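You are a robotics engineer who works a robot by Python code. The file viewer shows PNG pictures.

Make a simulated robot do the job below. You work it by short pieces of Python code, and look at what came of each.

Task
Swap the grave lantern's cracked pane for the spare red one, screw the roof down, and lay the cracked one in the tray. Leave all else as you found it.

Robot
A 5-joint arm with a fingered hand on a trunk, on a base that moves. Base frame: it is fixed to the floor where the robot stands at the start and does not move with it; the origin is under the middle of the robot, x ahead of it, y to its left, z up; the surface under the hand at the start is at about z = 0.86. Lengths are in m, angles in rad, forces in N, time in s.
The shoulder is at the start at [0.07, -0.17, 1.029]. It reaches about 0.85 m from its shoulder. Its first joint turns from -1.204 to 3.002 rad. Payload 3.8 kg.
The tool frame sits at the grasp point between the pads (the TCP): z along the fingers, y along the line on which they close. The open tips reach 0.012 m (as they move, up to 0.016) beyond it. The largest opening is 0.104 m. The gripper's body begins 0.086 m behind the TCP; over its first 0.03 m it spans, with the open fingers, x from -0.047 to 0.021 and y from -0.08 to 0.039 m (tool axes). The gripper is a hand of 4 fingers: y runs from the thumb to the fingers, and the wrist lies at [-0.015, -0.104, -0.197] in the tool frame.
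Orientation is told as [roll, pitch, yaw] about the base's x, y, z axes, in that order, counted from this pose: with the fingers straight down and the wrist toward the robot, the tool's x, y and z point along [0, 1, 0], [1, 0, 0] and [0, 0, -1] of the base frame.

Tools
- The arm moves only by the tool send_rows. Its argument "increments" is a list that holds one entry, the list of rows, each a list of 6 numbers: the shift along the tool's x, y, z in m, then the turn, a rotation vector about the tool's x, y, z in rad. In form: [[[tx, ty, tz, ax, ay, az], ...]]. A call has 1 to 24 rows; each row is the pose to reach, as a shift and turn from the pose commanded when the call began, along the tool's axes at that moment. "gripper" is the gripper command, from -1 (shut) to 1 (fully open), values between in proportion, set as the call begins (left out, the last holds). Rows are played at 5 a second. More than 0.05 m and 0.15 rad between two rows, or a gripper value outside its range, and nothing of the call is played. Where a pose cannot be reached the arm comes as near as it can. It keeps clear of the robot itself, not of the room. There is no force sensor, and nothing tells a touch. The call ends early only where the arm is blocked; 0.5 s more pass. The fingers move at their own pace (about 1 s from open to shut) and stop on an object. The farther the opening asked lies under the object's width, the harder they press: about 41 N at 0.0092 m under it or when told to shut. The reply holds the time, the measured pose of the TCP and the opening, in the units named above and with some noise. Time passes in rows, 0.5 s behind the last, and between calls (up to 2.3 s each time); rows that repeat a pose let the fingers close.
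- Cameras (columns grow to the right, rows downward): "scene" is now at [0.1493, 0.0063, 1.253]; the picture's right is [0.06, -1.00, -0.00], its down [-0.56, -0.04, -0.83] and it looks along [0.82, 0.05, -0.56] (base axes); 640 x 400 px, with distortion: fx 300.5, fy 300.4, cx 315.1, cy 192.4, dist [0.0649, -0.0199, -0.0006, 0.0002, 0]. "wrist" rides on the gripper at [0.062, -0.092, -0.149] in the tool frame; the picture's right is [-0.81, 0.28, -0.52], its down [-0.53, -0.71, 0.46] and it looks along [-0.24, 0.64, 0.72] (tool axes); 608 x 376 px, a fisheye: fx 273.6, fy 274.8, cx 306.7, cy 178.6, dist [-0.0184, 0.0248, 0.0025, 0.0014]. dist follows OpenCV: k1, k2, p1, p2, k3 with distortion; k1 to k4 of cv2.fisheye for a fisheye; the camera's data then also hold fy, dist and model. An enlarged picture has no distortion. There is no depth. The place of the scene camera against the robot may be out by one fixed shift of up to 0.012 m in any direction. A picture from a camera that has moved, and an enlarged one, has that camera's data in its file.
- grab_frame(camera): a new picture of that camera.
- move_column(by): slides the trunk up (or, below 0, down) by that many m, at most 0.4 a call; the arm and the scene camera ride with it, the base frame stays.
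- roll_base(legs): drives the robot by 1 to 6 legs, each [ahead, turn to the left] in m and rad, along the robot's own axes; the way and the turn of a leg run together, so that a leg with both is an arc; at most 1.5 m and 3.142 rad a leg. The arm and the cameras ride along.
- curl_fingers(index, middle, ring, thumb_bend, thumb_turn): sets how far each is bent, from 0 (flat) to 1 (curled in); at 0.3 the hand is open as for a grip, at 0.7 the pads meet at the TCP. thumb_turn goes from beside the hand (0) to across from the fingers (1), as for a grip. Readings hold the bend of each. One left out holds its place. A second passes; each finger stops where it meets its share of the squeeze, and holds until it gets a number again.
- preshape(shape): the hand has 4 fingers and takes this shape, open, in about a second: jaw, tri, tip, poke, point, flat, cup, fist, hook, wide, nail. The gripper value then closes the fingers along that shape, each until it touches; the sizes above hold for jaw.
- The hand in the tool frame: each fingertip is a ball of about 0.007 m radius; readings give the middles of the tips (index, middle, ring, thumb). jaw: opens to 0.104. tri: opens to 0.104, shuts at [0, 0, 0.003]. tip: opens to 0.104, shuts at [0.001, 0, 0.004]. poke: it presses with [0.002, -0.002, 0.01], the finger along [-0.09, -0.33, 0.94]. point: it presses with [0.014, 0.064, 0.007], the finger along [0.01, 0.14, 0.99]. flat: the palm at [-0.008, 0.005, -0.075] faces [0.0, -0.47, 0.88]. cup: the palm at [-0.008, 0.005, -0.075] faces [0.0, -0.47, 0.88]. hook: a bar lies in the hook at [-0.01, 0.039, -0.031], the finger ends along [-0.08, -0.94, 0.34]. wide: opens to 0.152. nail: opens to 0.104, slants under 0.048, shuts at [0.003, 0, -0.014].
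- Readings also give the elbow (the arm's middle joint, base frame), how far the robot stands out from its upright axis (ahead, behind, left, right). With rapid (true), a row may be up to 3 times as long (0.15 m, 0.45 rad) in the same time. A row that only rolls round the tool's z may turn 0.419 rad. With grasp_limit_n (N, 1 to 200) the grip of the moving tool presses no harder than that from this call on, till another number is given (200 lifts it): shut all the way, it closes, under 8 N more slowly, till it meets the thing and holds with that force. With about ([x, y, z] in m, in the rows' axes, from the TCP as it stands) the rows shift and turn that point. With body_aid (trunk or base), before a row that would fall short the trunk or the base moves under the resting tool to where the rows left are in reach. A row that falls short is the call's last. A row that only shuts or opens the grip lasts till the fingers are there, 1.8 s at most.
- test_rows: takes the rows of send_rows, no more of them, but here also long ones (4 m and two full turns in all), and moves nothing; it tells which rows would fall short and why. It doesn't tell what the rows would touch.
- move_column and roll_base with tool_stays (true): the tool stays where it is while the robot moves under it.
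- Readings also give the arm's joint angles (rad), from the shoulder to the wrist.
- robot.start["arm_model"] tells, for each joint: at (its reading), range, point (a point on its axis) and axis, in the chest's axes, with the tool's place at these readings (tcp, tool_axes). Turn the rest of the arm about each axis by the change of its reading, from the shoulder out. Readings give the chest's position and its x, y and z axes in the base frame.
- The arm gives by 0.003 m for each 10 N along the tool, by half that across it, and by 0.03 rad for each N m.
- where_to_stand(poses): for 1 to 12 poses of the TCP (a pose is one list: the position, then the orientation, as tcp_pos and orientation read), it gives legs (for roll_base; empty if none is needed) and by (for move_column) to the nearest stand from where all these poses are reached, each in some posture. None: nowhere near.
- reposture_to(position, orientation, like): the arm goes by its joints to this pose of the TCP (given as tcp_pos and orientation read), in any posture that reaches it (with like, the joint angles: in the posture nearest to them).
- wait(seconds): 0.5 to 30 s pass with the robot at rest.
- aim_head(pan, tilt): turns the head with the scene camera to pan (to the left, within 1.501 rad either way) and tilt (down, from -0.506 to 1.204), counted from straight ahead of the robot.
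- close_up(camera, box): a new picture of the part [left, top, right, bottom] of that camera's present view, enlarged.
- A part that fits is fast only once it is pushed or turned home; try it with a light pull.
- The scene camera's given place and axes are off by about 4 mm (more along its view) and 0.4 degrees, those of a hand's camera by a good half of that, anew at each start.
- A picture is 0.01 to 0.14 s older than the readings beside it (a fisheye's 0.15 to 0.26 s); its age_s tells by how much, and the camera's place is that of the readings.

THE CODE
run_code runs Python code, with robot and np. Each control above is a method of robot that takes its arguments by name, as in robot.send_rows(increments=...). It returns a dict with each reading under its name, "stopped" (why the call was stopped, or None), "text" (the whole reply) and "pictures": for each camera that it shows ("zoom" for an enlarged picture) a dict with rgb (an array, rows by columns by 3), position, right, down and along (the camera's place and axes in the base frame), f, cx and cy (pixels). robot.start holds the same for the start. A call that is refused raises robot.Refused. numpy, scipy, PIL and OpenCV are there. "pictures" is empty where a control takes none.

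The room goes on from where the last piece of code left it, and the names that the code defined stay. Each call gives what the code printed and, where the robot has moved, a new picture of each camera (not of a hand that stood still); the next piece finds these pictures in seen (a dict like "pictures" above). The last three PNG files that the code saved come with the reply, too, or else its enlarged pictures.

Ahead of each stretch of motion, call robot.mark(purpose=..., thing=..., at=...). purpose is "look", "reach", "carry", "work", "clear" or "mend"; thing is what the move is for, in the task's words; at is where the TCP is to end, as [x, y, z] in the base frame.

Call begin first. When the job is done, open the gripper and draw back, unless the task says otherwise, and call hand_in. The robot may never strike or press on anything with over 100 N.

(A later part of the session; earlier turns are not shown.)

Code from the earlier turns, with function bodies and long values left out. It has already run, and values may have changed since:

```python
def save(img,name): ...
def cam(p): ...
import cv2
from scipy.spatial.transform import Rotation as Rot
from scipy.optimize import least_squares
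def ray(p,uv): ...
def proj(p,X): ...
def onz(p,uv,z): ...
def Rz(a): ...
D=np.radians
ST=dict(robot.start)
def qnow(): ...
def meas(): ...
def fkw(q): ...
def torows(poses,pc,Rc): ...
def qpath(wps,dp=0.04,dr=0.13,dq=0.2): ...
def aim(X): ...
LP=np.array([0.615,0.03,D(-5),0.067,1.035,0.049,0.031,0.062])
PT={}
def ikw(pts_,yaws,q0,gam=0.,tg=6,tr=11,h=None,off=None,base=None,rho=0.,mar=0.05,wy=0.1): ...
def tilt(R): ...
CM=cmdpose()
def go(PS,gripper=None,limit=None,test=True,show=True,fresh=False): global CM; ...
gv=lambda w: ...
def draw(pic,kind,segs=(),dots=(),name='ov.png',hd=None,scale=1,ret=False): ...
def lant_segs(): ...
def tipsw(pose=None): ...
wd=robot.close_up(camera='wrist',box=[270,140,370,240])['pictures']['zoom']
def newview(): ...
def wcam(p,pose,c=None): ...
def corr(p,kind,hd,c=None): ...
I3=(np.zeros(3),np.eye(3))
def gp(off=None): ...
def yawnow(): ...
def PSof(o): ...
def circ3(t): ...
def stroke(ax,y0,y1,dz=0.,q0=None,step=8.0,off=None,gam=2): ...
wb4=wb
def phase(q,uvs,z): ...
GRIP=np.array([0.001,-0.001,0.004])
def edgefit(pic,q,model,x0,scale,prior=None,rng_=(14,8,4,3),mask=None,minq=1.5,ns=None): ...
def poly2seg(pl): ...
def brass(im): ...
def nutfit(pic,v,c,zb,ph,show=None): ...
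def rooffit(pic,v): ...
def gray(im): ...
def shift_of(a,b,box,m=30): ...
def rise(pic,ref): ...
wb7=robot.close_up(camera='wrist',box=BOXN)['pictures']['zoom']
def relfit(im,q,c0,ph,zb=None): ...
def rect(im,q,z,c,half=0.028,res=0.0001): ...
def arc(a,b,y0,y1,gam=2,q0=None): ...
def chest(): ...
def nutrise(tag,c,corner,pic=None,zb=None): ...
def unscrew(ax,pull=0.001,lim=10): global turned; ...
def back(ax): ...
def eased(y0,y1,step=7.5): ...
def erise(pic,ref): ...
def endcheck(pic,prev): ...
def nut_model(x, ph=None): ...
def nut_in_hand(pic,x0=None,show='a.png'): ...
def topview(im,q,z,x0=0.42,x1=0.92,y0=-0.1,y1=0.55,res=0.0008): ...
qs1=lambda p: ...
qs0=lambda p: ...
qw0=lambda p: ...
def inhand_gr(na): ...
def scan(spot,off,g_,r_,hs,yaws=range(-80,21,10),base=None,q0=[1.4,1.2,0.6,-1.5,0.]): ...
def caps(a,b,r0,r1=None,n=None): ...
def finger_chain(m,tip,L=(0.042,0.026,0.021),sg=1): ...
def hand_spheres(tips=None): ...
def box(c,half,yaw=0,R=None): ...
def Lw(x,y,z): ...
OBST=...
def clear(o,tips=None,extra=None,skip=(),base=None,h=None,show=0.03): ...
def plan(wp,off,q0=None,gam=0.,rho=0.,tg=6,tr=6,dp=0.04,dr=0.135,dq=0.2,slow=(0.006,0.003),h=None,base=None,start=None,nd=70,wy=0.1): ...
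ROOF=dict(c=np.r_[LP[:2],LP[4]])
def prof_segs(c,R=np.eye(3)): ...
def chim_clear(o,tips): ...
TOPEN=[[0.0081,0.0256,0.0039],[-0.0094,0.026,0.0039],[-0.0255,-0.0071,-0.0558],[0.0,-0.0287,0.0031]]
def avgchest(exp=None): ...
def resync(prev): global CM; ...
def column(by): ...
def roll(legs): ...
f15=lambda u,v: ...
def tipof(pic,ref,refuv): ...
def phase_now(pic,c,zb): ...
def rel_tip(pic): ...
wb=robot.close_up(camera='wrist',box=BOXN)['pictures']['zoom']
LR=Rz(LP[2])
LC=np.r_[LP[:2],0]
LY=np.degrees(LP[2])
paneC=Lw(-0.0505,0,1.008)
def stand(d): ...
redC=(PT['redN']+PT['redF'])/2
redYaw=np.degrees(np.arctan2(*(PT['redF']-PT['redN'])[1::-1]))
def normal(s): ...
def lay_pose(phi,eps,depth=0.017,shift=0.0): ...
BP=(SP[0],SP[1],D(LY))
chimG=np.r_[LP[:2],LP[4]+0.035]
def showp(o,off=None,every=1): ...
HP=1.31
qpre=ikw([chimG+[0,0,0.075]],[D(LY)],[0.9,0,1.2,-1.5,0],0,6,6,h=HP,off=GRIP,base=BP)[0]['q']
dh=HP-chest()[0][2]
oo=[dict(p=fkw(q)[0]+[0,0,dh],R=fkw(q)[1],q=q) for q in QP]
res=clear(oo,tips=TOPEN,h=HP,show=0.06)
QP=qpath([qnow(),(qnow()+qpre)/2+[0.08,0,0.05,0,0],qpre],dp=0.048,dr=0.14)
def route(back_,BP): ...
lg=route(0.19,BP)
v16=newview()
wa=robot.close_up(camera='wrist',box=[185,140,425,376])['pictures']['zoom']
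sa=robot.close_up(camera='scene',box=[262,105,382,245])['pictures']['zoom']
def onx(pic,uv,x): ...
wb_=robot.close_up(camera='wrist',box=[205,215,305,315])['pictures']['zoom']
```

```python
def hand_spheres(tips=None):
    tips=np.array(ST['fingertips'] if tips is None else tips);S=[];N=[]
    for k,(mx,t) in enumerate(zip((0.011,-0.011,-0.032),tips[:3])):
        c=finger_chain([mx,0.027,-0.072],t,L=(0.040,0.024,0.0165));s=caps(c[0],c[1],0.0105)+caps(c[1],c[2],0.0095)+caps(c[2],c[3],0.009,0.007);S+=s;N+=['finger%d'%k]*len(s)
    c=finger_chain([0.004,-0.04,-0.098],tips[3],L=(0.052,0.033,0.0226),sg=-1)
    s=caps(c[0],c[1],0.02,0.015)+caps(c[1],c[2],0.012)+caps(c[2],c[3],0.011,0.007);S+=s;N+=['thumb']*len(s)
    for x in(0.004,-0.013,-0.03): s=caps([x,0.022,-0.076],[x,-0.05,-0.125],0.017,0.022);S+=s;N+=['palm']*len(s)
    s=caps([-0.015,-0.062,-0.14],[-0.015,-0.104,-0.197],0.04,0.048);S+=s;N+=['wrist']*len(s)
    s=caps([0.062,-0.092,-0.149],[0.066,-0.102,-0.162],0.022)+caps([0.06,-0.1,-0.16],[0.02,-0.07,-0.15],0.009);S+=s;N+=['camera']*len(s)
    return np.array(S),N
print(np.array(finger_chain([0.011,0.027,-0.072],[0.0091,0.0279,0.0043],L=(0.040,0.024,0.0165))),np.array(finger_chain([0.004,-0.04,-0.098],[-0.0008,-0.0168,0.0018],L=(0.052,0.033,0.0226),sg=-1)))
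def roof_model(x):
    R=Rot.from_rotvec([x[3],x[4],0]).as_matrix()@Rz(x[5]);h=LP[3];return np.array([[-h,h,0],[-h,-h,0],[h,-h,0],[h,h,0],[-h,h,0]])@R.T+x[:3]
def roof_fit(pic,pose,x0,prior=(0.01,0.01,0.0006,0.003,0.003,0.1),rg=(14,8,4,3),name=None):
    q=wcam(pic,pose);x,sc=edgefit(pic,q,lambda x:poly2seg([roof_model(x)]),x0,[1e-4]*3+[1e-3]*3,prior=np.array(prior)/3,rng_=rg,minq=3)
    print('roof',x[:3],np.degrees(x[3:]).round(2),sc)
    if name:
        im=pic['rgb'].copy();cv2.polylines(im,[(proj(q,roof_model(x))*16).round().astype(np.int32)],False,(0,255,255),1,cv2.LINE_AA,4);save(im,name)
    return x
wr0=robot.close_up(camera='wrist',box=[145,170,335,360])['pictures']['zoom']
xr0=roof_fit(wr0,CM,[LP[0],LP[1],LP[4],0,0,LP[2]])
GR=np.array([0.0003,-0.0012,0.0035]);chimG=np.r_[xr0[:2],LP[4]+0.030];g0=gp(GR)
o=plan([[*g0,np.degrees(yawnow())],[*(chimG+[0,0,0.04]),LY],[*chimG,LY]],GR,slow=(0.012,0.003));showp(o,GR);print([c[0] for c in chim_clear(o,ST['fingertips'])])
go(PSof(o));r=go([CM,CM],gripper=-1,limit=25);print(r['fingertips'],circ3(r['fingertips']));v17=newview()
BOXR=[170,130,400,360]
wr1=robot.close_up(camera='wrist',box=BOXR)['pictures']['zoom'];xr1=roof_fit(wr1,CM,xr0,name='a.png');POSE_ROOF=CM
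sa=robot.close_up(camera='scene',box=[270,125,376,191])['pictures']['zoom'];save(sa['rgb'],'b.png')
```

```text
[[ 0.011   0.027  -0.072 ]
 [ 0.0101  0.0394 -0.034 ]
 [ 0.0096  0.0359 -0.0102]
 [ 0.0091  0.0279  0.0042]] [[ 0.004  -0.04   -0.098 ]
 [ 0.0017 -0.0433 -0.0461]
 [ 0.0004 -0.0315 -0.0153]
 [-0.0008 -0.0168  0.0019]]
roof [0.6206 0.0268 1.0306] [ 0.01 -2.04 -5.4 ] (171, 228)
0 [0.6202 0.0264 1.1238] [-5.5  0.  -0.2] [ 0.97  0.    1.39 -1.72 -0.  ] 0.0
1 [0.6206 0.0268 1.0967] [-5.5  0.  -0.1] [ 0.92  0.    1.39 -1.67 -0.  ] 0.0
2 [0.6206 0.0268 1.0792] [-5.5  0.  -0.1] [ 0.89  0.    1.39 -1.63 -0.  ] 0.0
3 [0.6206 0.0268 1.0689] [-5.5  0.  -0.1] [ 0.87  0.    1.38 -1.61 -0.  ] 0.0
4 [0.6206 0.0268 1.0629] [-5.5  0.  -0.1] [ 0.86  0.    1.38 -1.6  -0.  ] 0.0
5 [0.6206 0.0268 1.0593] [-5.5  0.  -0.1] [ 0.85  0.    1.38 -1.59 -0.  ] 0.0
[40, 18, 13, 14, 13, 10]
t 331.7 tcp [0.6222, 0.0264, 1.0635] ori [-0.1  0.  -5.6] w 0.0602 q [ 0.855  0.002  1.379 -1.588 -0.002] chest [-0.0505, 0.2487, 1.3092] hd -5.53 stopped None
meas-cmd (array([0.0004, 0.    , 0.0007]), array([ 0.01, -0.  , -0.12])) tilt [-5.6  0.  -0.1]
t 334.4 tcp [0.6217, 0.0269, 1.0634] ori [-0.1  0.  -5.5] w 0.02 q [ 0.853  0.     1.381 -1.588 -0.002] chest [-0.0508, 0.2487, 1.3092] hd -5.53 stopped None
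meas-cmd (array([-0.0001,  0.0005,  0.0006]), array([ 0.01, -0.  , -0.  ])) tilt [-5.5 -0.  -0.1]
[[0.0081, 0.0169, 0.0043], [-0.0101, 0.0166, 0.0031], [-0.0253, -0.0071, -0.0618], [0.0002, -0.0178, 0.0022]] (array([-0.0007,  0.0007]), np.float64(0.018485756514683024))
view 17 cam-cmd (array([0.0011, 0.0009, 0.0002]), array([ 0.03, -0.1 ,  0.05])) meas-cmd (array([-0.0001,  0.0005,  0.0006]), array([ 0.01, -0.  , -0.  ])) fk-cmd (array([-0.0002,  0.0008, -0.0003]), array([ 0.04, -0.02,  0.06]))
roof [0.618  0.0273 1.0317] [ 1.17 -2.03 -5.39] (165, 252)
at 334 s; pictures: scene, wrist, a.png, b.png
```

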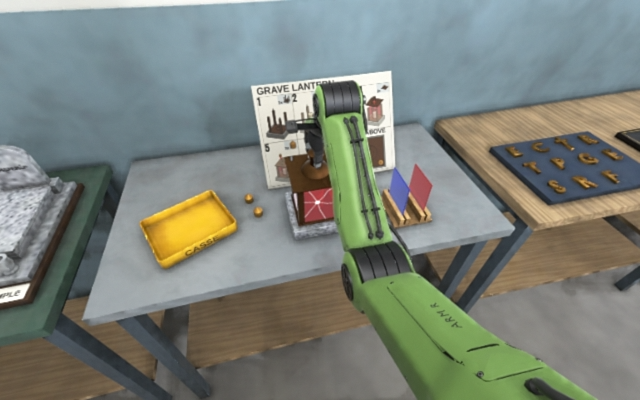

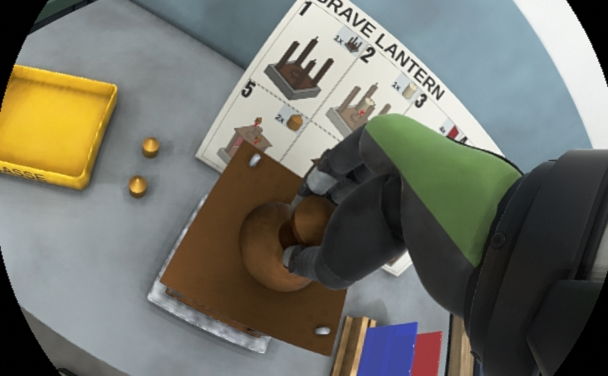

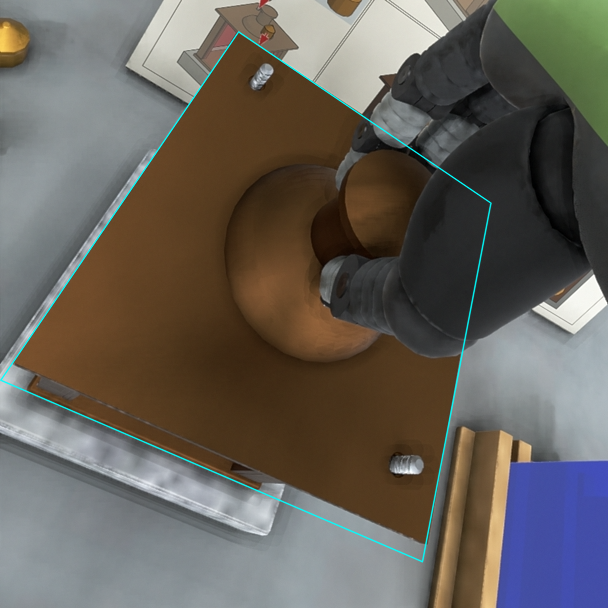

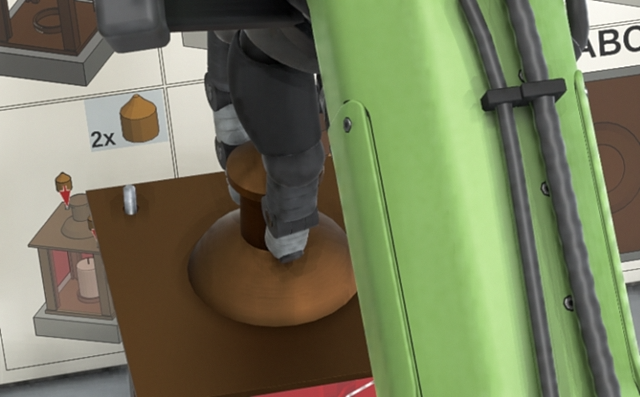

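```python
ROOF_IN=(CM[1].T@(np.r_[LP[:2],LP[4]]-CM[0]),CM[1].T@Rz(LP[2]));print(ROOF_IN[0])
def roof_spheres(pin):
    c=roof_model([0,0,-0.002,0,0,0]);s=[]
    for a,b in zip(c[:-1],c[1:]): s+=caps(a,b,0.002,n=14)
    s=np.array(s);return np.c_[pin[0]+s[:,:3]@pin[1].T,s[:,3]]
OB_ROOF={k:OBST.pop(k) for k in('roof','chimney')}
rc=ROOF_IN[0];c0=gp(rc);RS=np.array([0.549,0.217,0.8642])
for yw in(24,25,26,27): print(yw,ikw([RS],[D(yw)],[0.5,-0.3,1.5,-1.5,-0.4],0,6,6,off=rc,mar=0.02)[0]['er'])
o=plan([[*c0,LY],[c0[0],c0[1],c0[2]+0.028,LY],[0.60,0.10,1.065,5],[0.555,0.205,1.02,22],[RS[0],RS[1],0.93,25],[*RS,25.8]],rc,nd=160,slow=(0.003,0.002),dp=0.042)
showp(o,rc);clear(o[3:],extra=roof_spheres(ROOF_IN));print(robot.test_rows(increments=[torows(PSof(o),*CM)])['text'])
```

```text
[0.0013 0.0004 0.0335]
24 [-0.3309  0.7118 -0.0047]
25 [-0.0975  0.2029 -0.0013]
26 [ 0.1463 -0.2949  0.0019]
27 [ 0.4002 -0.7815  0.0051]
0 [0.6223 0.0276 1.0356] [-5.5  0.  -0.1] [ 0.86  0.    1.38 -1.6  -0.  ] 0.0
1 [0.6223 0.0276 1.0499] [-5.5  0.  -0.1] [ 0.89  0.    1.39 -1.63 -0.  ] 0.0
2 [0.6205 0.034  1.0605] [-4.6  0.  -0.1] [ 0.9  -0.01  1.4  -1.66 -0.01] 0.0
3 [0.6087 0.0732 1.0643] [ 1.  -0.   0.3] [ 0.88 -0.08  1.47 -1.71 -0.07] 0.0
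4 [0.5952 0.1127 1.0642] [ 7.  -0.1  0.9] [ 0.85 -0.15  1.53 -1.74 -0.13] 0.0
5 [0.5796 0.1506 1.0556] [12.9 -0.2  1.6] [ 0.8  -0.22  1.58 -1.76 -0.2 ] 0.0
6 [0.564  0.1858 1.0394] [18.5 -0.5  2.4] [ 0.74 -0.29  1.62 -1.75 -0.28] 0.0
7 [0.5532 0.2086 1.0083] [22.8 -0.8  2.5] [ 0.66 -0.33  1.62 -1.69 -0.36] 0.0
8 [0.55   0.2149 0.9676] [24.2 -0.8  2.1] [ 0.58 -0.34  1.59 -1.59 -0.4 ] 0.0
9 [0.549  0.217  0.9264] [25.1 -0.6  1.3] [ 0.53 -0.33  1.53 -1.49 -0.44] 0.0
10 [0.549  0.217  0.8972] [25.5 -0.3  0.6] [ 0.49 -0.33  1.48 -1.4  -0.47] 0.0
11 [0.549 0.217 0.881] [25.7 -0.1  0.2] [ 0.48 -0.32  1.45 -1.36 -0.48] 0.0
12 [0.549 0.217 0.872] [25.8  0.  -0. ] [ 0.47 -0.32  1.43 -1.33 -0.48] 0.0
13 [0.549 0.217 0.867] [25.8  0.1 -0.1] [ 0.47 -0.32  1.41 -1.32 -0.49] 0.0
14 [0.549  0.217  0.8642] [25.8  0.1 -0.2] [ 0.47 -0.32  1.41 -1.31 -0.49] 0.0
clear {'table': (-0.0, 'held', 11), 'body': (0.0229, 'held', 3), 'trayN': (0.0196, 'held', 11), 'trayR': (0.0216, 'held', 11), 'studFL': (0.0173, 'held', 0), 'studNR': (0.025, 'held', 0), 'nutNR': (0.0222, 'held', 11)}
would fall short: row 8, 9, 10, 11, 12, 13, 14, 15 (row 8: the arm would meet the robot's body; short by 0.035 m and 0.07 rad; no clear posture reaches the last pose from here; with body_aid the robot looks for a place from which the rows are in reach)
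fingertips at the last pose, as now bent (base frame): [[0.561, 0.231, 0.894], [0.568, 0.214, 0.895], [0.554, 0.191, 0.96], [0.533, 0.208, 0.895]]
at 334 s; pictures: scene, wrist
```

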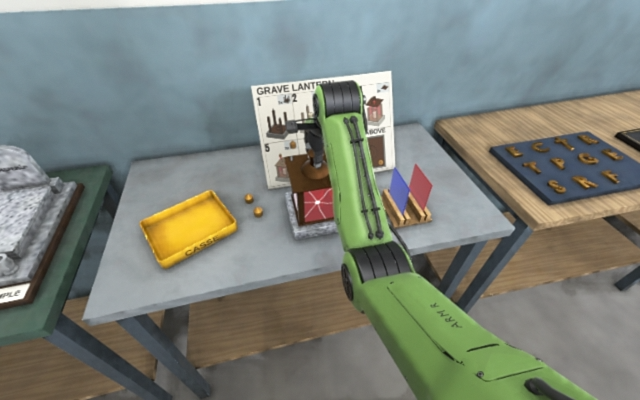

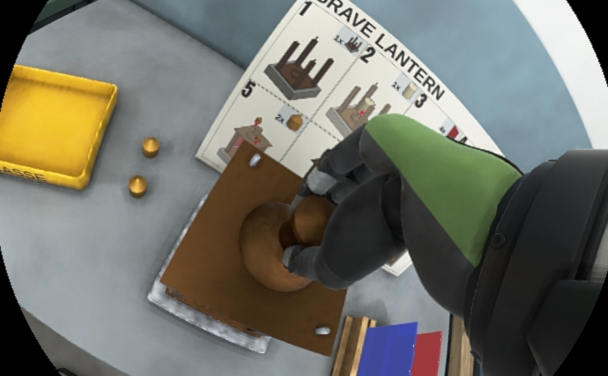

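```python
def level_yaw(p,off,q0,y0,h=None,base=None,g=0,r=0):
    f=lambda y:ikw([p],[D(y[0])],q0,g,6,6,off=off,h=h,base=base,rho=r,mar=0.02)[0]['er'][:2]
    s=least_squares(f,[y0],diff_step=1e-3,x_scale=1.0);return s.x[0],np.abs(s.fun).max()
for z in(1.05,1.065,1.08,1.10):
    yw,e=level_yaw([RS[0],RS[1],z],rc,[0.8,-0.3,1.6,-1.8,-0.4],26)
    o=plan([[*c0,LY],[c0[0],c0[1],c0[2]+0.028,LY],[0.60,0.10,max(z,1.065),6],[RS[0],RS[1],z,yw]],rc,nd=100,slow=(0.003,0.004),dp=0.042)
    print(z,round(yw,1),round(e,2),o[-1]['q'].round(2),tilt(o[-1]['R']).round(1),robot.test_rows(increments=[torows(PSof(o),*CM)])['text'].split('\n')[0])
    clear([dict(p=o[-1]['p']-[0,0,d],R=o[-1]['R']) for d in np.linspace(0,z-RS[2],12)],extra=roof_spheres(ROOF_IN))
    clear([dict(p=o[-1]['p']-[0,0,z-RS[2]],R=o[-1]['R'],q=o[-1]['q'])],h=HP-(z-RS[2]),show=0.08)
```

```text
1.05 29.5 0.0 [ 0.79 -0.35  1.57 -1.84 -0.42] [29.5  3.   1. ] would fall short: row 8, 9, 10, 11 (row 8: the arm would meet the robot's body; short by 0.003 m and 0.017 rad; no clear posture reaches the last pose from here; with body_aid the robot looks for a place from which the rows are in reach)
clear {'table': (-0.0047, 'held', 11), 'stone': (0.0284, 'held', 10), 'trayN': (0.0188, 'held', 9), 'trayR': (0.0202, 'held', 9), 'nutNR': (0.0207, 'held', 10)}
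clear {'table': (0.0256, 'finger0', 0), 'body': (0.0612, 'wrist', 0), 'trayN': (0.051, 'finger1', 0), 'trayR': (0.0528, 'finger1', 0), 'nutNR': (0.0795, 'finger1', 0)}
1.065 29.4 0.0 [ 0.83 -0.35  1.56 -1.88 -0.4 ] [29.4  3.8  1.1] would fall short: row 9, 10, 11 (row 9: the arm would meet the robot's body; short by 0.015 m and 0.052 rad; no clear posture reaches the last pose from here; with body_aid the robot looks for a place from which the rows are in reach)
clear {'table': (-0.0058, 'held', 11), 'stone': (0.0285, 'held', 11), 'trayN': (0.019, 'held', 10), 'trayR': (0.0203, 'held', 9), 'nutNR': (0.0208, 'held', 10)}
clear {'table': (0.0254, 'finger0', 0), 'body': (0.0607, 'wrist', 0), 'trayN': (0.0501, 'finger1', 0), 'trayR': (0.052, 'finger1', 0), 'nutNR': (0.0789, 'finger1', 0)}
1.08 29.2 0.0 [ 0.87 -0.35  1.54 -1.91 -0.39] [29.3  4.6  1.3] would fall short: row 9, 10, 11 (row 9: the arm would meet the robot's body; short by 0.011 m and 0.035 rad; no clear posture reaches the last pose from here; with body_aid the robot looks for a place from which the rows are in reach)
clear {'table': (-0.0068, 'held', 11), 'stone': (0.0286, 'held', 11), 'trayN': (0.0192, 'held', 10), 'trayR': (0.0205, 'held', 10), 'nutNR': (0.021, 'held', 10)}
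clear {'table': (0.0251, 'finger0', 0), 'body': (0.0604, 'wrist', 0), 'trayN': (0.0493, 'finger1', 0), 'trayR': (0.0512, 'finger1', 0), 'nutNR': (0.0782, 'finger1', 0)}
1.1 28.9 0.0 [ 0.92 -0.35  1.52 -1.96 -0.36] [28.9  5.4  1.3] would fall short: row 9, 10, 11 (row 9: the arm would meet the robot's body; short by 0.006 m and 0.017 rad; no clear posture reaches the last pose from here; with body_aid the robot looks for a place from which the rows are in reach)
clear {'table': (-0.0079, 'held', 11), 'stone': (0.0289, 'held', 11), 'trayN': (0.0195, 'held', 10), 'trayR': (0.0208, 'held', 10), 'nutNR': (0.0213, 'held', 10)}
clear {'table': (0.0249, 'finger0', 0), 'body': (0.0604, 'wrist', 0), 'trayN': (0.0484, 'finger1', 0), 'trayR': (0.0502, 'finger1', 0), 'nutNR': (0.0774, 'finger1', 0)}
at 334 s; pictures: scene, wrist
```

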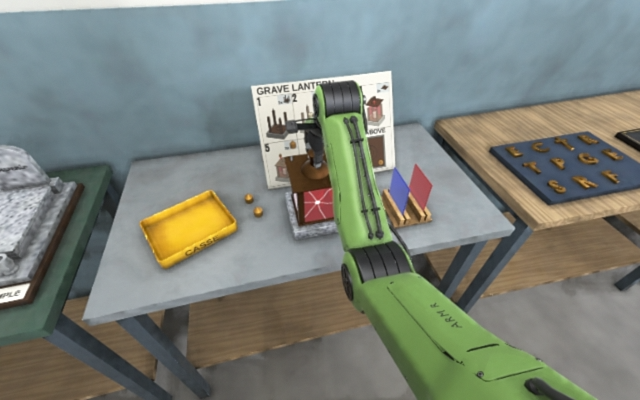

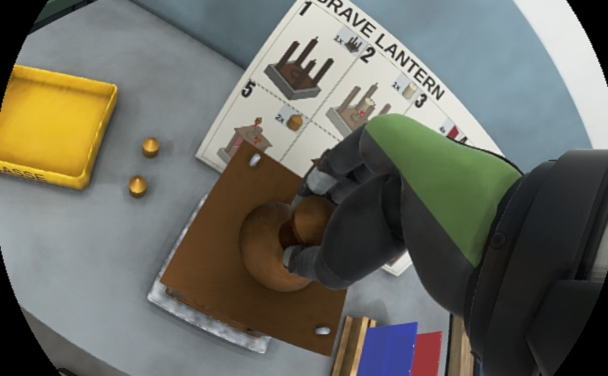

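```python
c_,A_,h_=chest();BR=(c_[0],c_[1],h_+D(14));RS=np.array([0.548,0.212,0.8642])
yw,e=level_yaw(RS,rc,[0.4,-0.1,1.5,-1.2,-0.1],15,base=BR);print(yw,e)
o1=plan([[*c0,LY],[c0[0],c0[1],c0[2]+0.032,LY]],rc,slow=(0.003,0.004));showp(o1,rc)
Rt_=Rz(D(14));p1=Rt_@(o1[-1]['p']-c_)+c_;R1=Rt_@o1[-1]['R'];s0=p1+R1@rc;print(s0)
o2=plan([[*s0,LY+14],[0.585,0.208,1.03,yw-2],[RS[0],RS[1],0.93,yw],[*RS,yw]],rc,q0=o1[-1]['q'],base=BR,nd=120,slow=(0.012,0.002),dp=0.042);showp(o2,rc)
clear(o2,extra=roof_spheres(ROOF_IN),base=BR)
back_=[(Rt_.T@(a['p']-c_)+c_,Rt_.T@a['R']) for a in o2]
print(robot.test_rows(increments=[torows(PSof(o1)+back_,*CM)])['text'].split('\n')[0])
```

```text
13.747729349041586 5.980367191767458e-13
0 [0.6223 0.0276 1.0329] [-5.5  0.  -0.1] [ 0.86  0.    1.38 -1.6  -0.  ] 0.0
1 [0.6223 0.0276 1.0402] [-5.5  0.  -0.1] [ 0.87  0.    1.38 -1.61 -0.  ] 0.0
2 [0.6223 0.0276 1.0505] [-5.5  0.  -0.1] [ 0.89  0.    1.39 -1.63 -0.  ] 0.0
3 [0.6223 0.0276 1.0572] [-5.5  0.  -0.1] [ 0.9   0.    1.39 -1.65 -0.  ] 0.0
4 [0.6223 0.0276 1.0613] [-5.5  0.  -0.1] [ 0.91  0.    1.39 -1.66 -0.  ] 0.0
[0.6555 0.1971 1.0613]
0 [0.634  0.2006 1.0566] [ 9.5  0.  -0. ] [ 0.85 -0.01  1.5  -1.71 -0.01] 0.0
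1 [0.5973 0.2063 1.0402] [11.1 -0.   0.2] [ 0.74 -0.03  1.67 -1.77 -0.03] 0.0
2 [0.5703 0.2097 1.0088] [12.5 -0.   0.4] [ 0.62 -0.05  1.77 -1.75 -0.05] 0.0
3 [0.5544 0.2114 0.9701] [13.4 -0.   0.4] [ 0.52 -0.06  1.8  -1.68 -0.07] 0.0
4 [0.548  0.212  0.9288] [13.7 -0.   0.3] [ 0.43 -0.06  1.77 -1.56 -0.08] 0.0
5 [0.548  0.212  0.8986] [13.7 -0.   0.2] [ 0.39 -0.06  1.72 -1.47 -0.09] 0.0
6 [0.548  0.212  0.8817] [13.7 -0.   0.1] [ 0.37 -0.06  1.69 -1.42 -0.09] 0.0
7 [0.548  0.212  0.8723] [13.7 -0.   0. ] [ 0.36 -0.06  1.67 -1.39 -0.09] 0.0
8 [0.548  0.212  0.8672] [13.7 -0.   0. ] [ 0.36 -0.06  1.66 -1.37 -0.09] 0.0
9 [0.548  0.212  0.8642] [13.7 -0.   0. ] [ 0.35 -0.06  1.65 -1.36 -0.09] 0.0
clear {'table': (0.0001, 'held', 9), 'trayN': (0.0167, 'held', 9), 'trayR': (0.0253, 'held', 9)}
every row is in reach
at 334 s; pictures: scene, wrist
```

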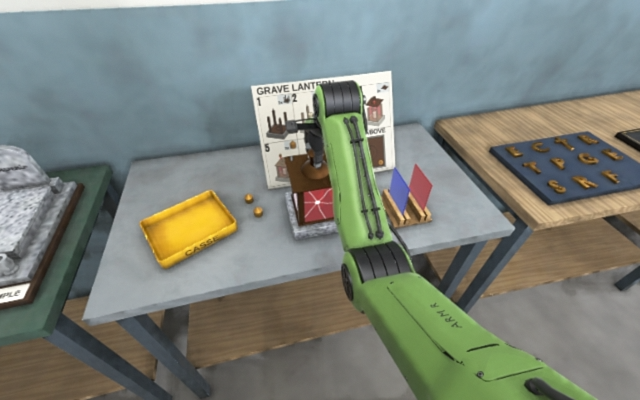

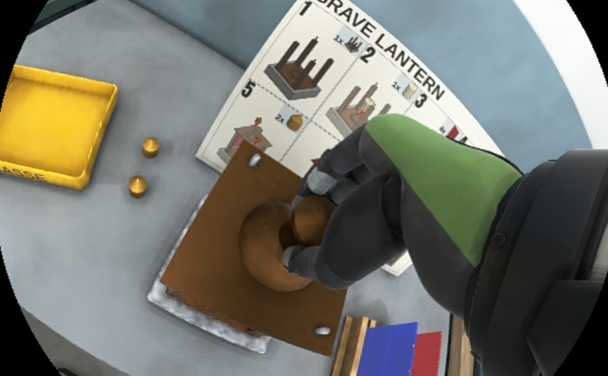

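```python
robot.mark(purpose='carry',thing='lantern roof',at=[float(v) for v in o2[-1]['p']])
r=go(PSof(o1));print(r['fingertips']);newview()
wr2=robot.close_up(camera='wrist',box=BOXR)['pictures']['zoom']
def drawl(pic,q,lines,name=None,dots=(),scale=1):
    im=pic['rgb'].copy()
    if scale!=1: im=cv2.resize(im,None,fx=scale,fy=scale,interpolation=cv2.INTER_CUBIC)
    S=lambda uv:(np.clip((uv+0.5)*scale-0.5,-3000,3000)*16).round().astype(np.int32)
    for l in lines: cv2.polylines(im,[S(proj(q,l))],False,(0,255,255),1,cv2.LINE_AA,4)
    for d in dots: u=S(proj(q,d))[0];cv2.circle(im,(int(u[0]),int(u[1])),28,(0,255,0),-1,cv2.LINE_AA,4)
    if name: save(im,name)
    return im
rin=roof_model([0]*6)@ROOF_IN[1].T+ROOF_IN[0]
save(np.hstack([drawl(p,wcam(p,I3),[rin]) for p in(wr1,wr2)]),'a.png')
sa=robot.close_up(camera='scene',box=[270,135,376,205])['pictures']['zoom'];save(sa['rgb'],'b.png')
```

```text
t 336.5 tcp [0.6225, 0.0259, 1.0948] ori [-0.1  0.1 -5.6] w 0.0197 q [ 0.908  0.002  1.4   -1.663 -0.002] chest [-0.0496, 0.2476, 1.3099] hd -5.53 stopped None
meas-cmd (array([ 0.0007, -0.0005, -0.    ]), array([ 0.02,  0.11, -0.12])) tilt [-5.6  0.1 -0.1]
[[0.0081, 0.0169, 0.0043], [-0.0101, 0.0166, 0.0031], [-0.0253, -0.004, -0.0667], [0.0001, -0.0169, 0.0024]]
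view 18 cam-cmd (array([-0.0003, -0.0004,  0.0005]), array([0.04, 0.11, 0.02])) meas-cmd (array([ 0.0007, -0.0005, -0.    ]), array([ 0.02,  0.11, -0.12])) fk-cmd (array([-0.0017, -0.0003,  0.0005]), array([-0.03,  0.05, -0.03]))
at 337 s; pictures: scene, wrist, a.png, b.png
```

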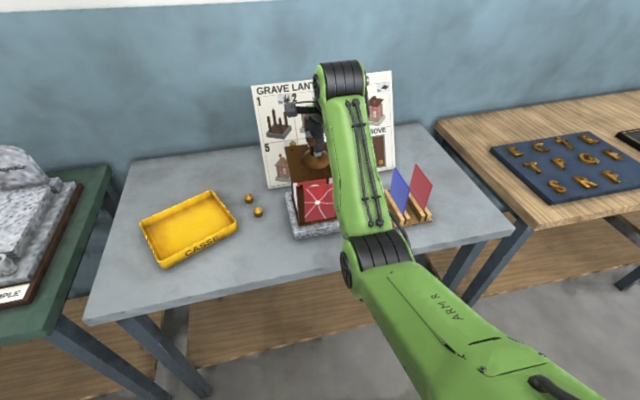

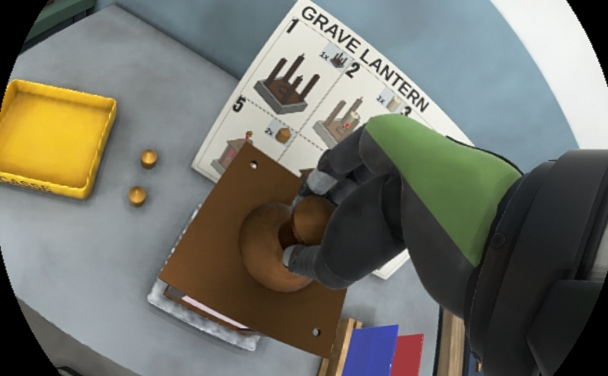

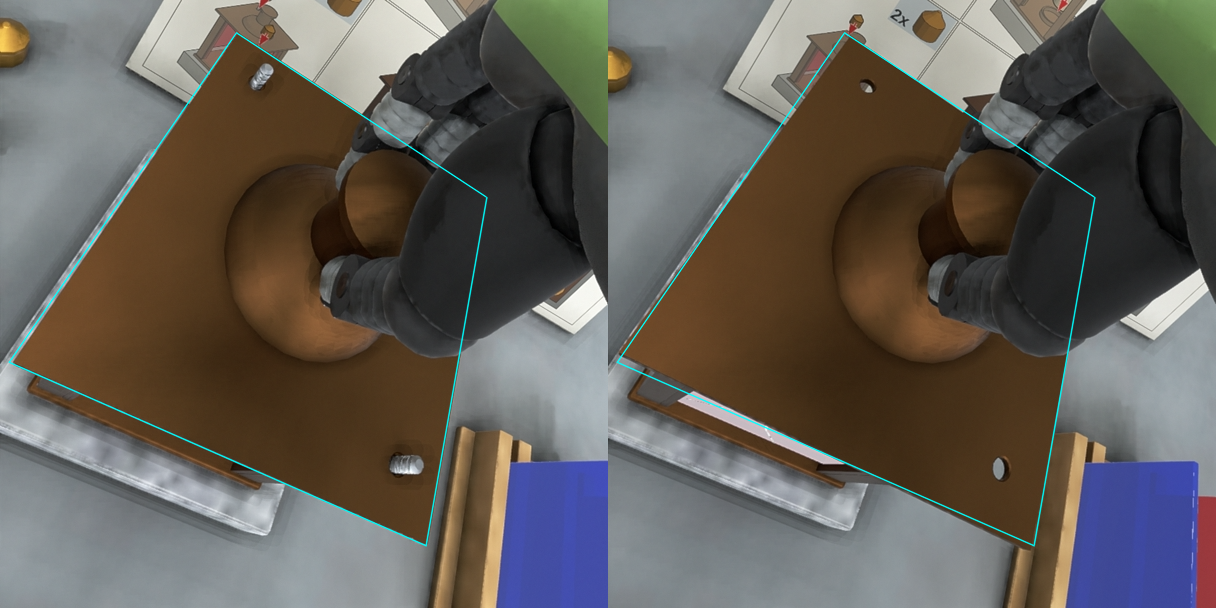

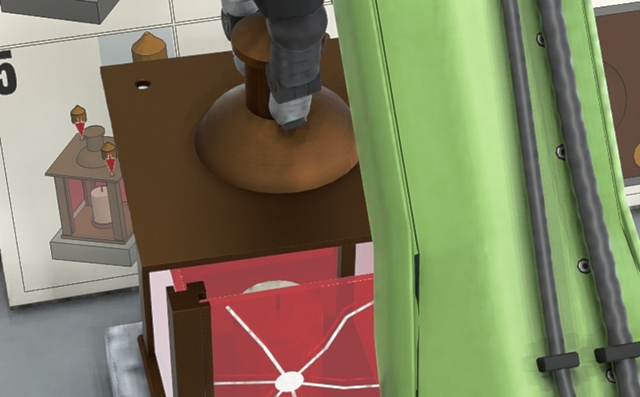

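```python
roll([[0,D(14)]])
yw,e=level_yaw(RS,rc,[0.4,-0.1,1.5,-1.2,-0.1],14);s0=gp(rc);print(yw,s0)
o2=plan([[*s0,np.degrees(yawnow())],[0.585,0.208,1.03,yw-2],[RS[0],RS[1],0.93,yw],[RS[0],RS[1],0.8638,yw]],rc,nd=160,slow=(0.008,0.0015),dp=0.042)
res=clear(o2,extra=roof_spheres(ROOF_IN));assert all(v[0]>0.012 for k,v in res.items() if k!='table')
r=go(PSof(o2));print(r['fingertips']);newview()
wr3=robot.close_up(camera='wrist',box=BOXR)['pictures']['zoom'];drawl(wr3,wcam(wr3,I3),[rin],'a.png')
```

```text
t 338.2 tcp [0.6554, 0.1956, 1.0946] ori [-0.2  0.1  8.5] w 0.0195 q [ 0.908  0.002  1.401 -1.663 -0.002] chest [-0.0497, 0.2487, 1.3101] hd -5.53 stopped None
chest from tool [-0.0518  0.2478  1.3095] 8.42 read [-0.0497  0.2487  1.3101] 8.46
13.687169926728505 [0.6552 0.1967 1.0612]
clear {'table': (-0.0003, 'held', 10), 'trayN': (0.0166, 'held', 6), 'trayR': (0.0253, 'held', 10)}
t 340.7 tcp [0.5466, 0.2109, 0.8995] ori [ 0.2 -0.1 13.5] w 0.0183 q [ 0.351 -0.059  1.662 -1.368 -0.087] chest [-0.0502, 0.2475, 1.3092] hd 8.46 stopped None
meas-cmd (array([-0.0013,  0.0003,  0.0022]), array([ 0.24, -0.  , -0.17])) tilt [13.5 -0.1  0.2]
[[0.0102, 0.0164, 0.0042], [-0.0081, 0.0177, 0.0032], [-0.0253, -0.004, -0.0667], [-0.0001, -0.0176, 0.0022]]
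view 19 cam-cmd (array([-0.001 , -0.0002,  0.0012]), array([ 0.12,  0.04, -0.11])) meas-cmd (array([-0.0013,  0.0003,  0.0022]), array([ 0.24, -0.  , -0.17])) fk-cmd (array([-0.0009,  0.0007,  0.0019]), array([ 0.18, -0.06, -0.08]))
at 341 s; pictures: scene, wrist, a.png
```

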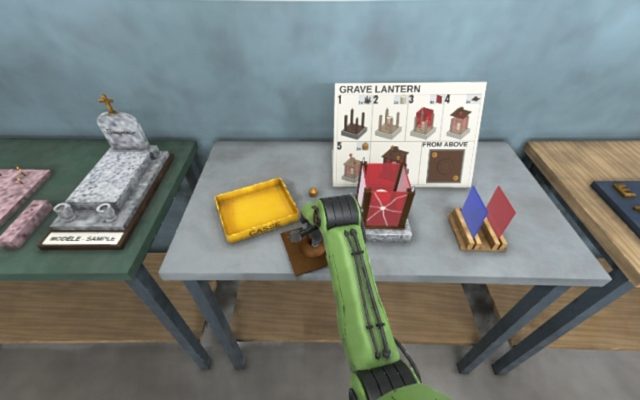

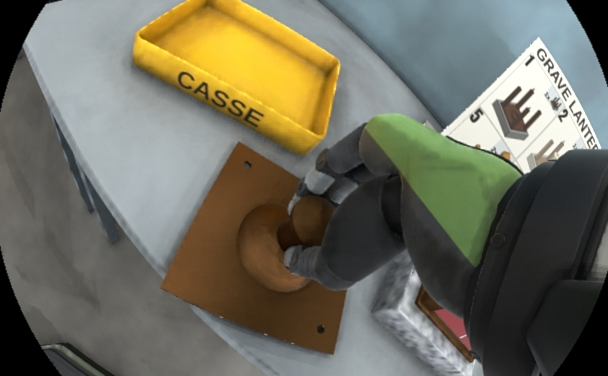

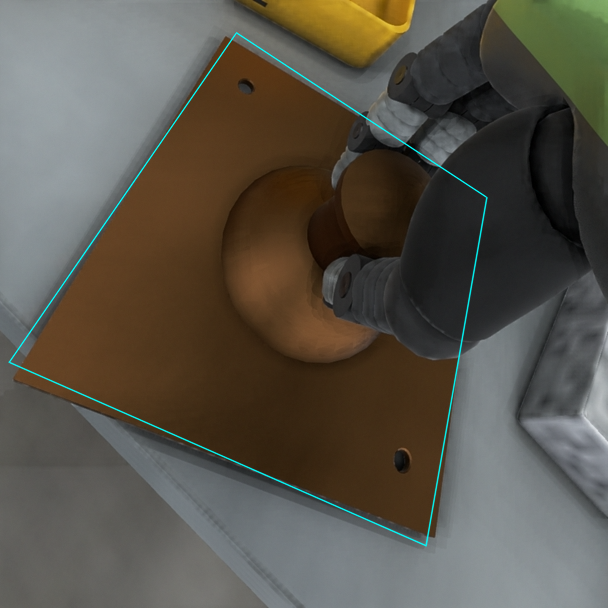

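```python
H3=chest()[2];POSE_ROOFPUT=CM
s3a=robot.close_up(camera='scene',box=[335,150,441,246])['pictures']['zoom']
s3b=robot.close_up(camera='scene',box=[430,178,536,256])['pictures']['zoom']
def pane_rect(c,yaw,w=0.088,h=0.122,off=0.0):
    R=Rz(yaw);return np.array([[off,w/2,0],[off,-w/2,0],[off,-w/2,-h],[off,w/2,-h],[off,w/2,0]])@R.T+c
drawl(s3a,corr(cam(s3a),'s',H3),[pane_rect(Lw(-0.0505,0,1.024),LP[2])],'a.png',dots=[Lw(-0.0505,-0.0505,1.0255),Lw(0.0505,0.0505,1.0255)],scale=2)
drawl(s3b,corr(cam(s3b),'s',H3),[pane_rect(redC,D(redYaw+90))],'b.png',scale=2)
```

```text
at 341 s; pictures: a.png, b.png
```

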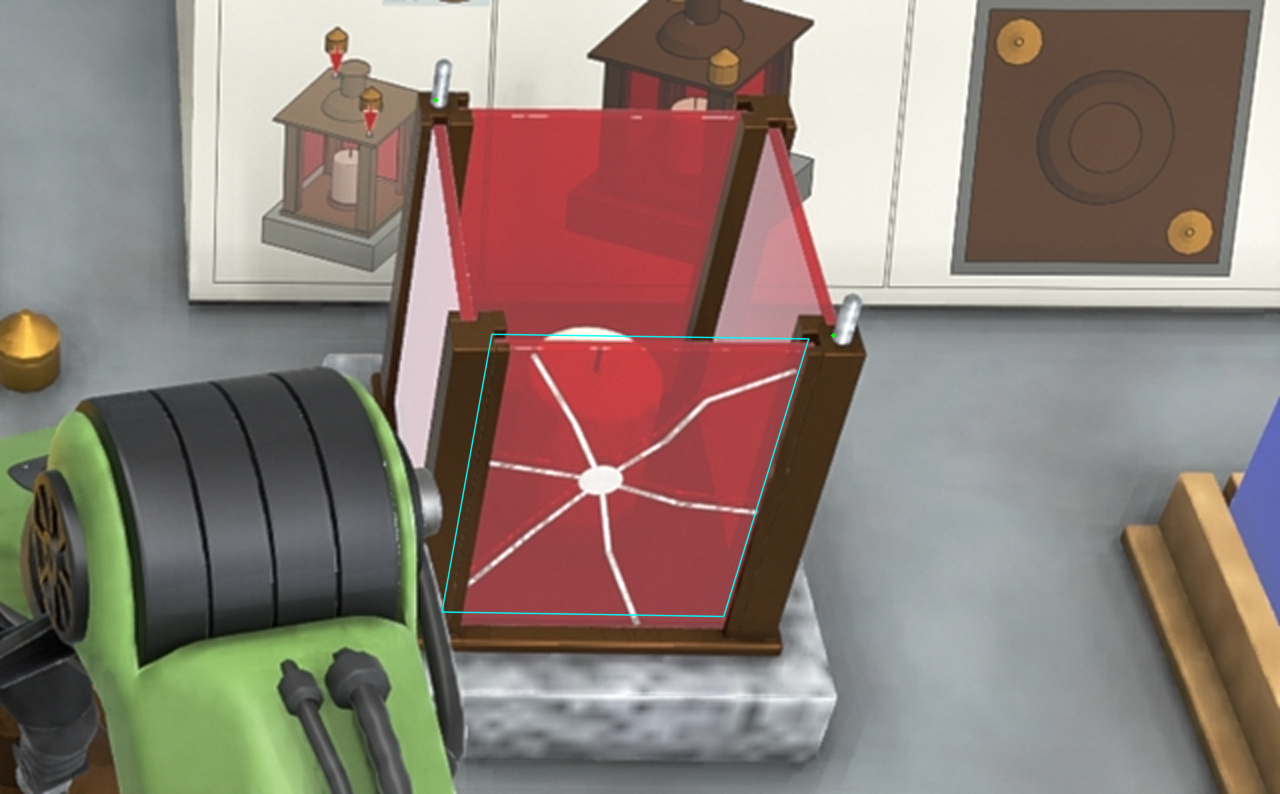

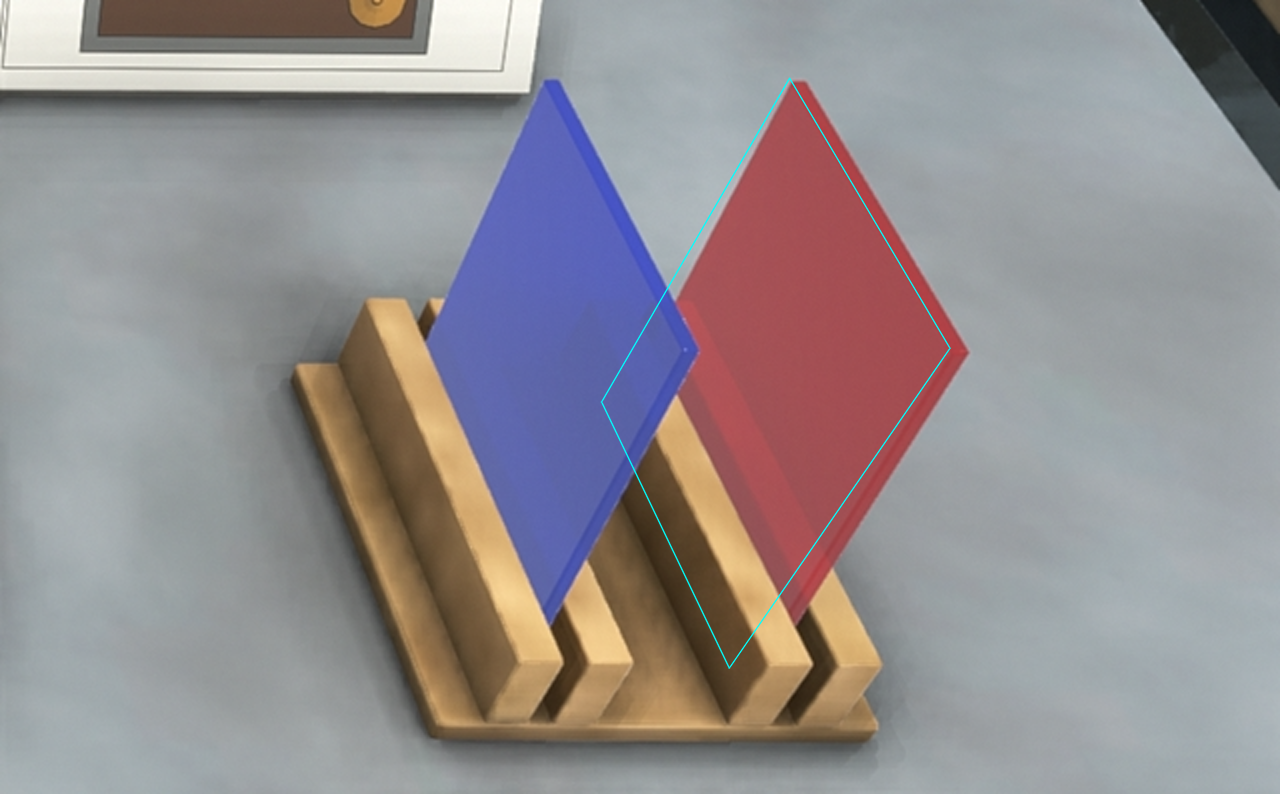

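```python
OBST['roofT']=box([RS[0],RS[1],0.862],[0.068,0.068,0.002],D(17));OBST['chimT']=box([RS[0],RS[1],0.893],[0.02,0.02,0.031],D(17))
OBST['body']=box(Lw(0,0,0.958),[0.059,0.059,0.0675],LP[2])
c_,A_,h_=chest();turn=LP[2]-h_;Rt_=Rz(-turn)
pre=Rt_@(Lw(-0.0505,0,1.075)-c_)+c_;g0=gp(GR)
o=plan([[*g0,np.degrees(yawnow())],[g0[0],g0[1],g0[2]+0.05,13.7],[0.575,0.2,1.02,11],[*pre,np.degrees(h_)]],GR,slow=(0.01,0.012),dp=0.045);showp(o,GR)
robot.mark(purpose='clear',thing='lantern roof',at=[float(v) for v in o[2]['p']])
go([CM]+PSof(o),gripper=gv(0.056))
robot.mark(purpose='reach',thing='cracked pane',at=[float(v) for v in Lw(-0.0505,0,1.008)])
roll([[0,turn]]);v20=newview();print(gp(GR))
wa=robot.close_up(camera='wrist',box=[165,105,405,345])['pictures']['zoom']
drawl(wa,wcam(wa,CM),[pane_rect(Lw(-0.0505,0,1.024),LP[2])],'a.png',dots=[Lw(-0.0505,-0.0505,1.0255),Lw(0.0505,0.0505,1.0255)],scale=1.5)
```

```text
0 [0.5467 0.2106 0.9076] [13.7 -0.   0.1] [ 0.37 -0.06  1.68 -1.41 -0.09] 0.0
1 [0.5467 0.2106 0.937 ] [13.7 -0.   0.2] [ 0.4  -0.06  1.74 -1.5  -0.09] 0.0
2 [0.5536 0.208  0.9754] [13.  -0.   0.3] [ 0.47 -0.05  1.77 -1.6  -0.07] 0.0
3 [0.5705 0.2017 1.0106] [11.4 -0.   0.2] [ 0.57 -0.03  1.75 -1.67 -0.04] 0.0
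4 [0.5867 0.1958 1.0434] [10.  -0.   0.1] [ 0.66 -0.02  1.71 -1.73 -0.02] 0.0
5 [0.5984 0.1916 1.0634] [ 9.   0.  -0.1] [ 0.73 -0.01  1.67 -1.75 -0.01] 0.0
6 [0.6057 0.189  1.075 ] [ 8.5  0.  -0.1] [ 0.76  0.    1.65 -1.76 -0.  ] 0.0
t 344.5 tcp [0.6069, 0.1887, 1.0768] ori [-0.1  0.1  8.4] w 0.055 q [ 0.763  0.002  1.646 -1.761  0.   ] chest [-0.0518, 0.2485, 1.3103] hd 8.46 stopped None
meas-cmd (array([-0.    , -0.0002, -0.0017]), array([-0.02,  0.11, -0.04])) tilt [ 8.4  0.1 -0.1]
t 345.9 tcp [0.5731, 0.0299, 1.0781] ori [-0.1  0.  -5.7] w 0.055 q [ 0.763  0.002  1.642 -1.759  0.   ] chest [-0.0517, 0.2488, 1.3103] hd 8.46 stopped None
chest from tool [-0.0502  0.249   1.3088] -5.77 read [-0.0517  0.2488  1.3103] -5.72
view 20 cam-cmd (array([ 0.0007, -0.0005,  0.0005]), array([-0.02,  0.05, -0.03])) meas-cmd (array([0.0002, 0.0001, 0.0005]), array([-0.04, -0.01,  0.05])) fk-cmd (array([ 0.0004,  0.0002, -0.0002]), array([-0.02, -0.02, -0.02]))
[0.5718 0.0303 1.0741]
at 346 s; pictures: scene, wrist, a.png
```

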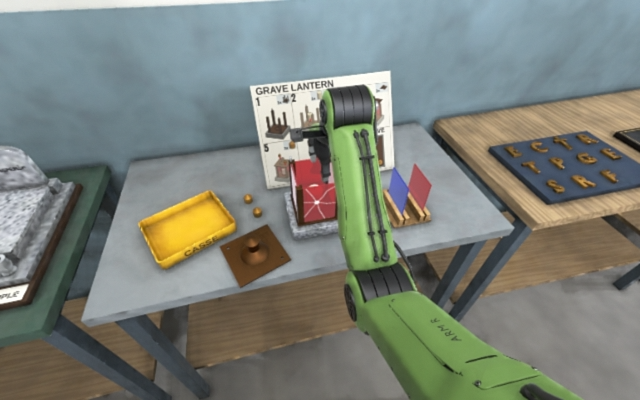

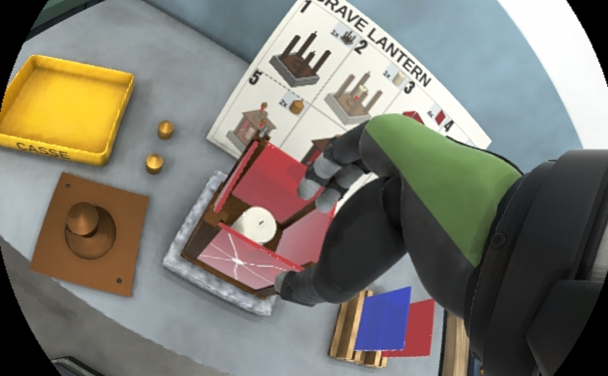

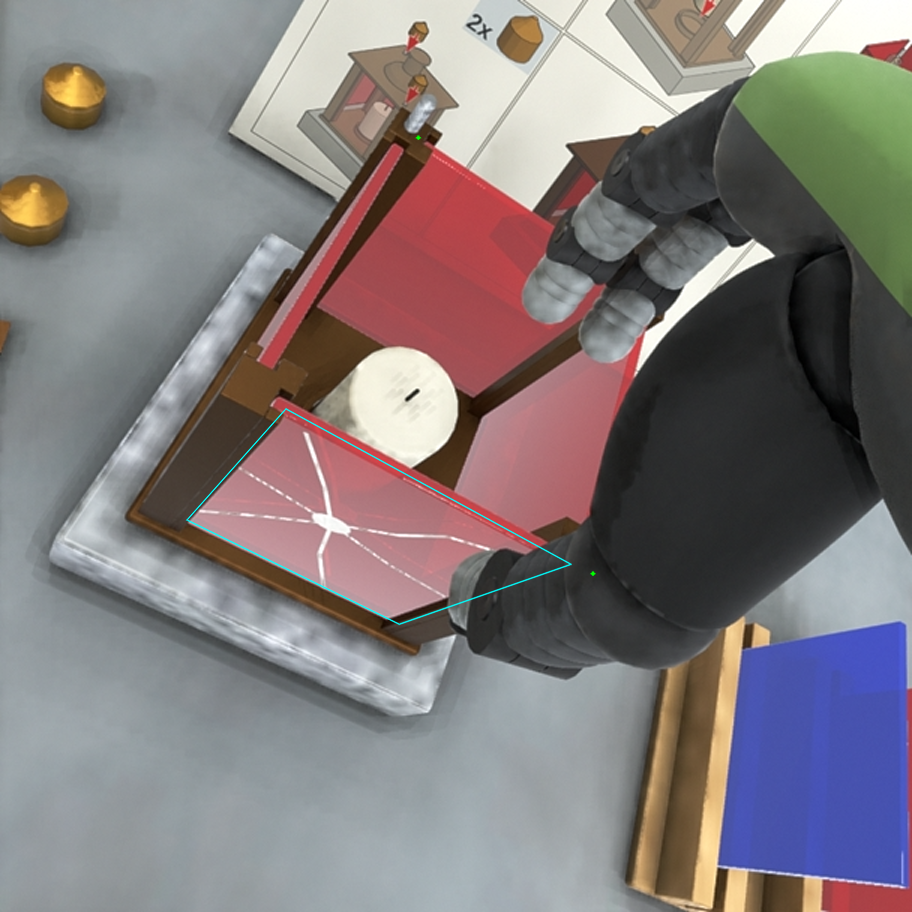

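```python
wg=robot.close_up(camera='wrist',box=[195,195,255,255])['pictures']['zoom']
wk=robot.close_up(camera='wrist',box=[325,270,445,376])['pictures']['zoom']
ws=robot.close_up(camera='wrist',box=[232,112,292,172])['pictures']['zoom']
POSE20=CM
```

```text
at 346 s; pictures: 390_zoom.png, 391_zoom.png, 392_zoom.png
```

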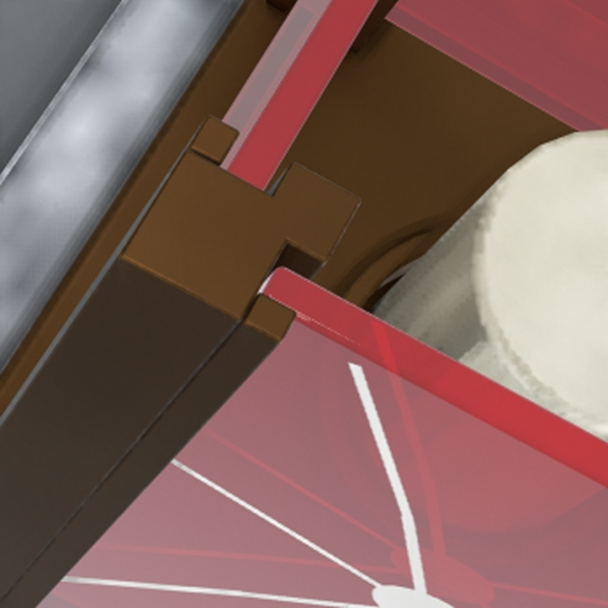

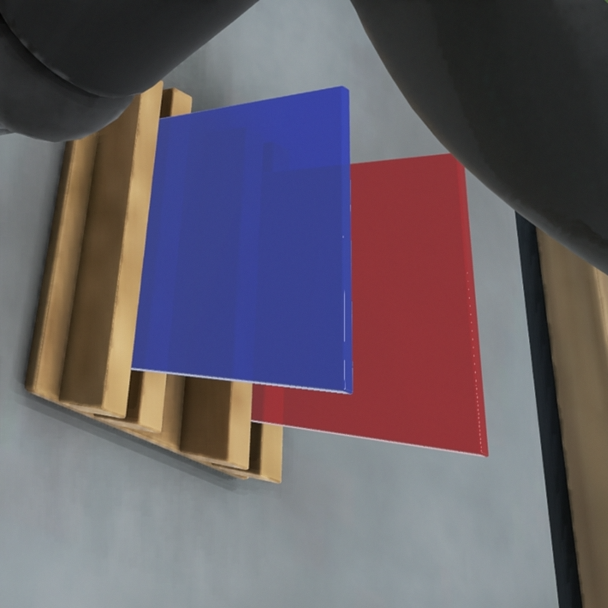

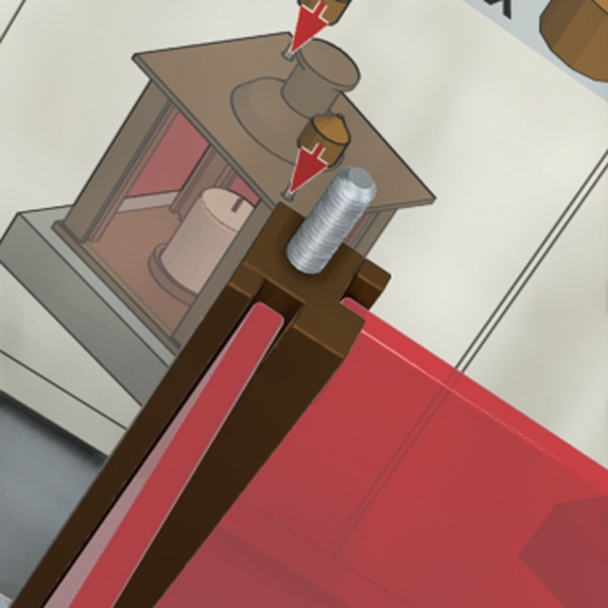

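```python
toL=lambda X:(LR.T@(np.array(X)-LC))
qg=wcam(wg,CM);ZP=1.0258
for n,uv in{'outer corner':(120,256),'front at lip':(243,320),'lip front end':(279,340),'lip inner end':(296,314),'groove outer back':(259,293),'groove inner back':(288,242),'inner lip end':(327,262),'inner corner':(361,203),'side groove in back':(271,196),'side groove out back':(219,166),'side lip':(212,116)}.items(): print(n,toL(onz(qg,uv,ZP)))
for z in(1.024,1.022,1.02): print(z,[toL(onz(qg,uv,z)) for uv in[(281,268),(263,294),(607,443),(607,486)]])
qq=wcam(ws,CM);print('stud foot',toL(onz(qq,(308,254),ZP)),'top',toL(onz(qq,(356,183),1.0425)))
print('rack',onz(wcam(wk,CM),(484,455),0.9885),onz(wcam(wk,CM),(455,154),0.9885),PT['redN'],PT['redF'])
```

```text
outer corner [-0.0558  0.0593  1.0258]
front at lip [-0.0556  0.0474  1.0258]
lip front end [-0.0556  0.0439  1.0258]
lip inner end [-0.0528  0.0437  1.0258]
groove outer back [-0.0527  0.0474  1.0258]
groove inner back [-0.0472  0.0475  1.0258]
inner lip end [-0.0471  0.0436  1.0258]
inner corner [-0.0404  0.0436  1.0258]
side groove in back [-0.0441  0.0509  1.0258]
side groove out back [-0.044   0.0562  1.0258]
side lip [-0.0401  0.0591  1.0258]
1.024 [array([-0.0489,  0.0467,  1.024 ]), array([-0.0518,  0.047 ,  1.024 ]), array([-0.0486,  0.0123,  1.024 ]), array([-0.0523,  0.0106,  1.024 ])]
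1.022 [array([-0.048 ,  0.0466,  1.022 ]), array([-0.051 ,  0.0468,  1.022 ]), array([-0.0477,  0.0118,  1.022 ]), array([-0.0514,  0.0101,  1.022 ])]
1.02 [array([-0.0471,  0.0464,  1.02  ]), array([-0.0501,  0.0467,  1.02  ]), array([-0.0468,  0.0113,  1.02  ]), array([-0.0506,  0.0096,  1.02  ])]
stud foot [0.053  0.0539 1.0258] top [0.0502 0.0541 1.0425]
rack [ 0.5188 -0.2396  0.9885] [ 0.6061 -0.2446  0.9885] [ 0.5172 -0.2441  0.9889] [ 0.6048 -0.2518  0.9876]
at 346 s; pictures: none, as the robot has not moved
```

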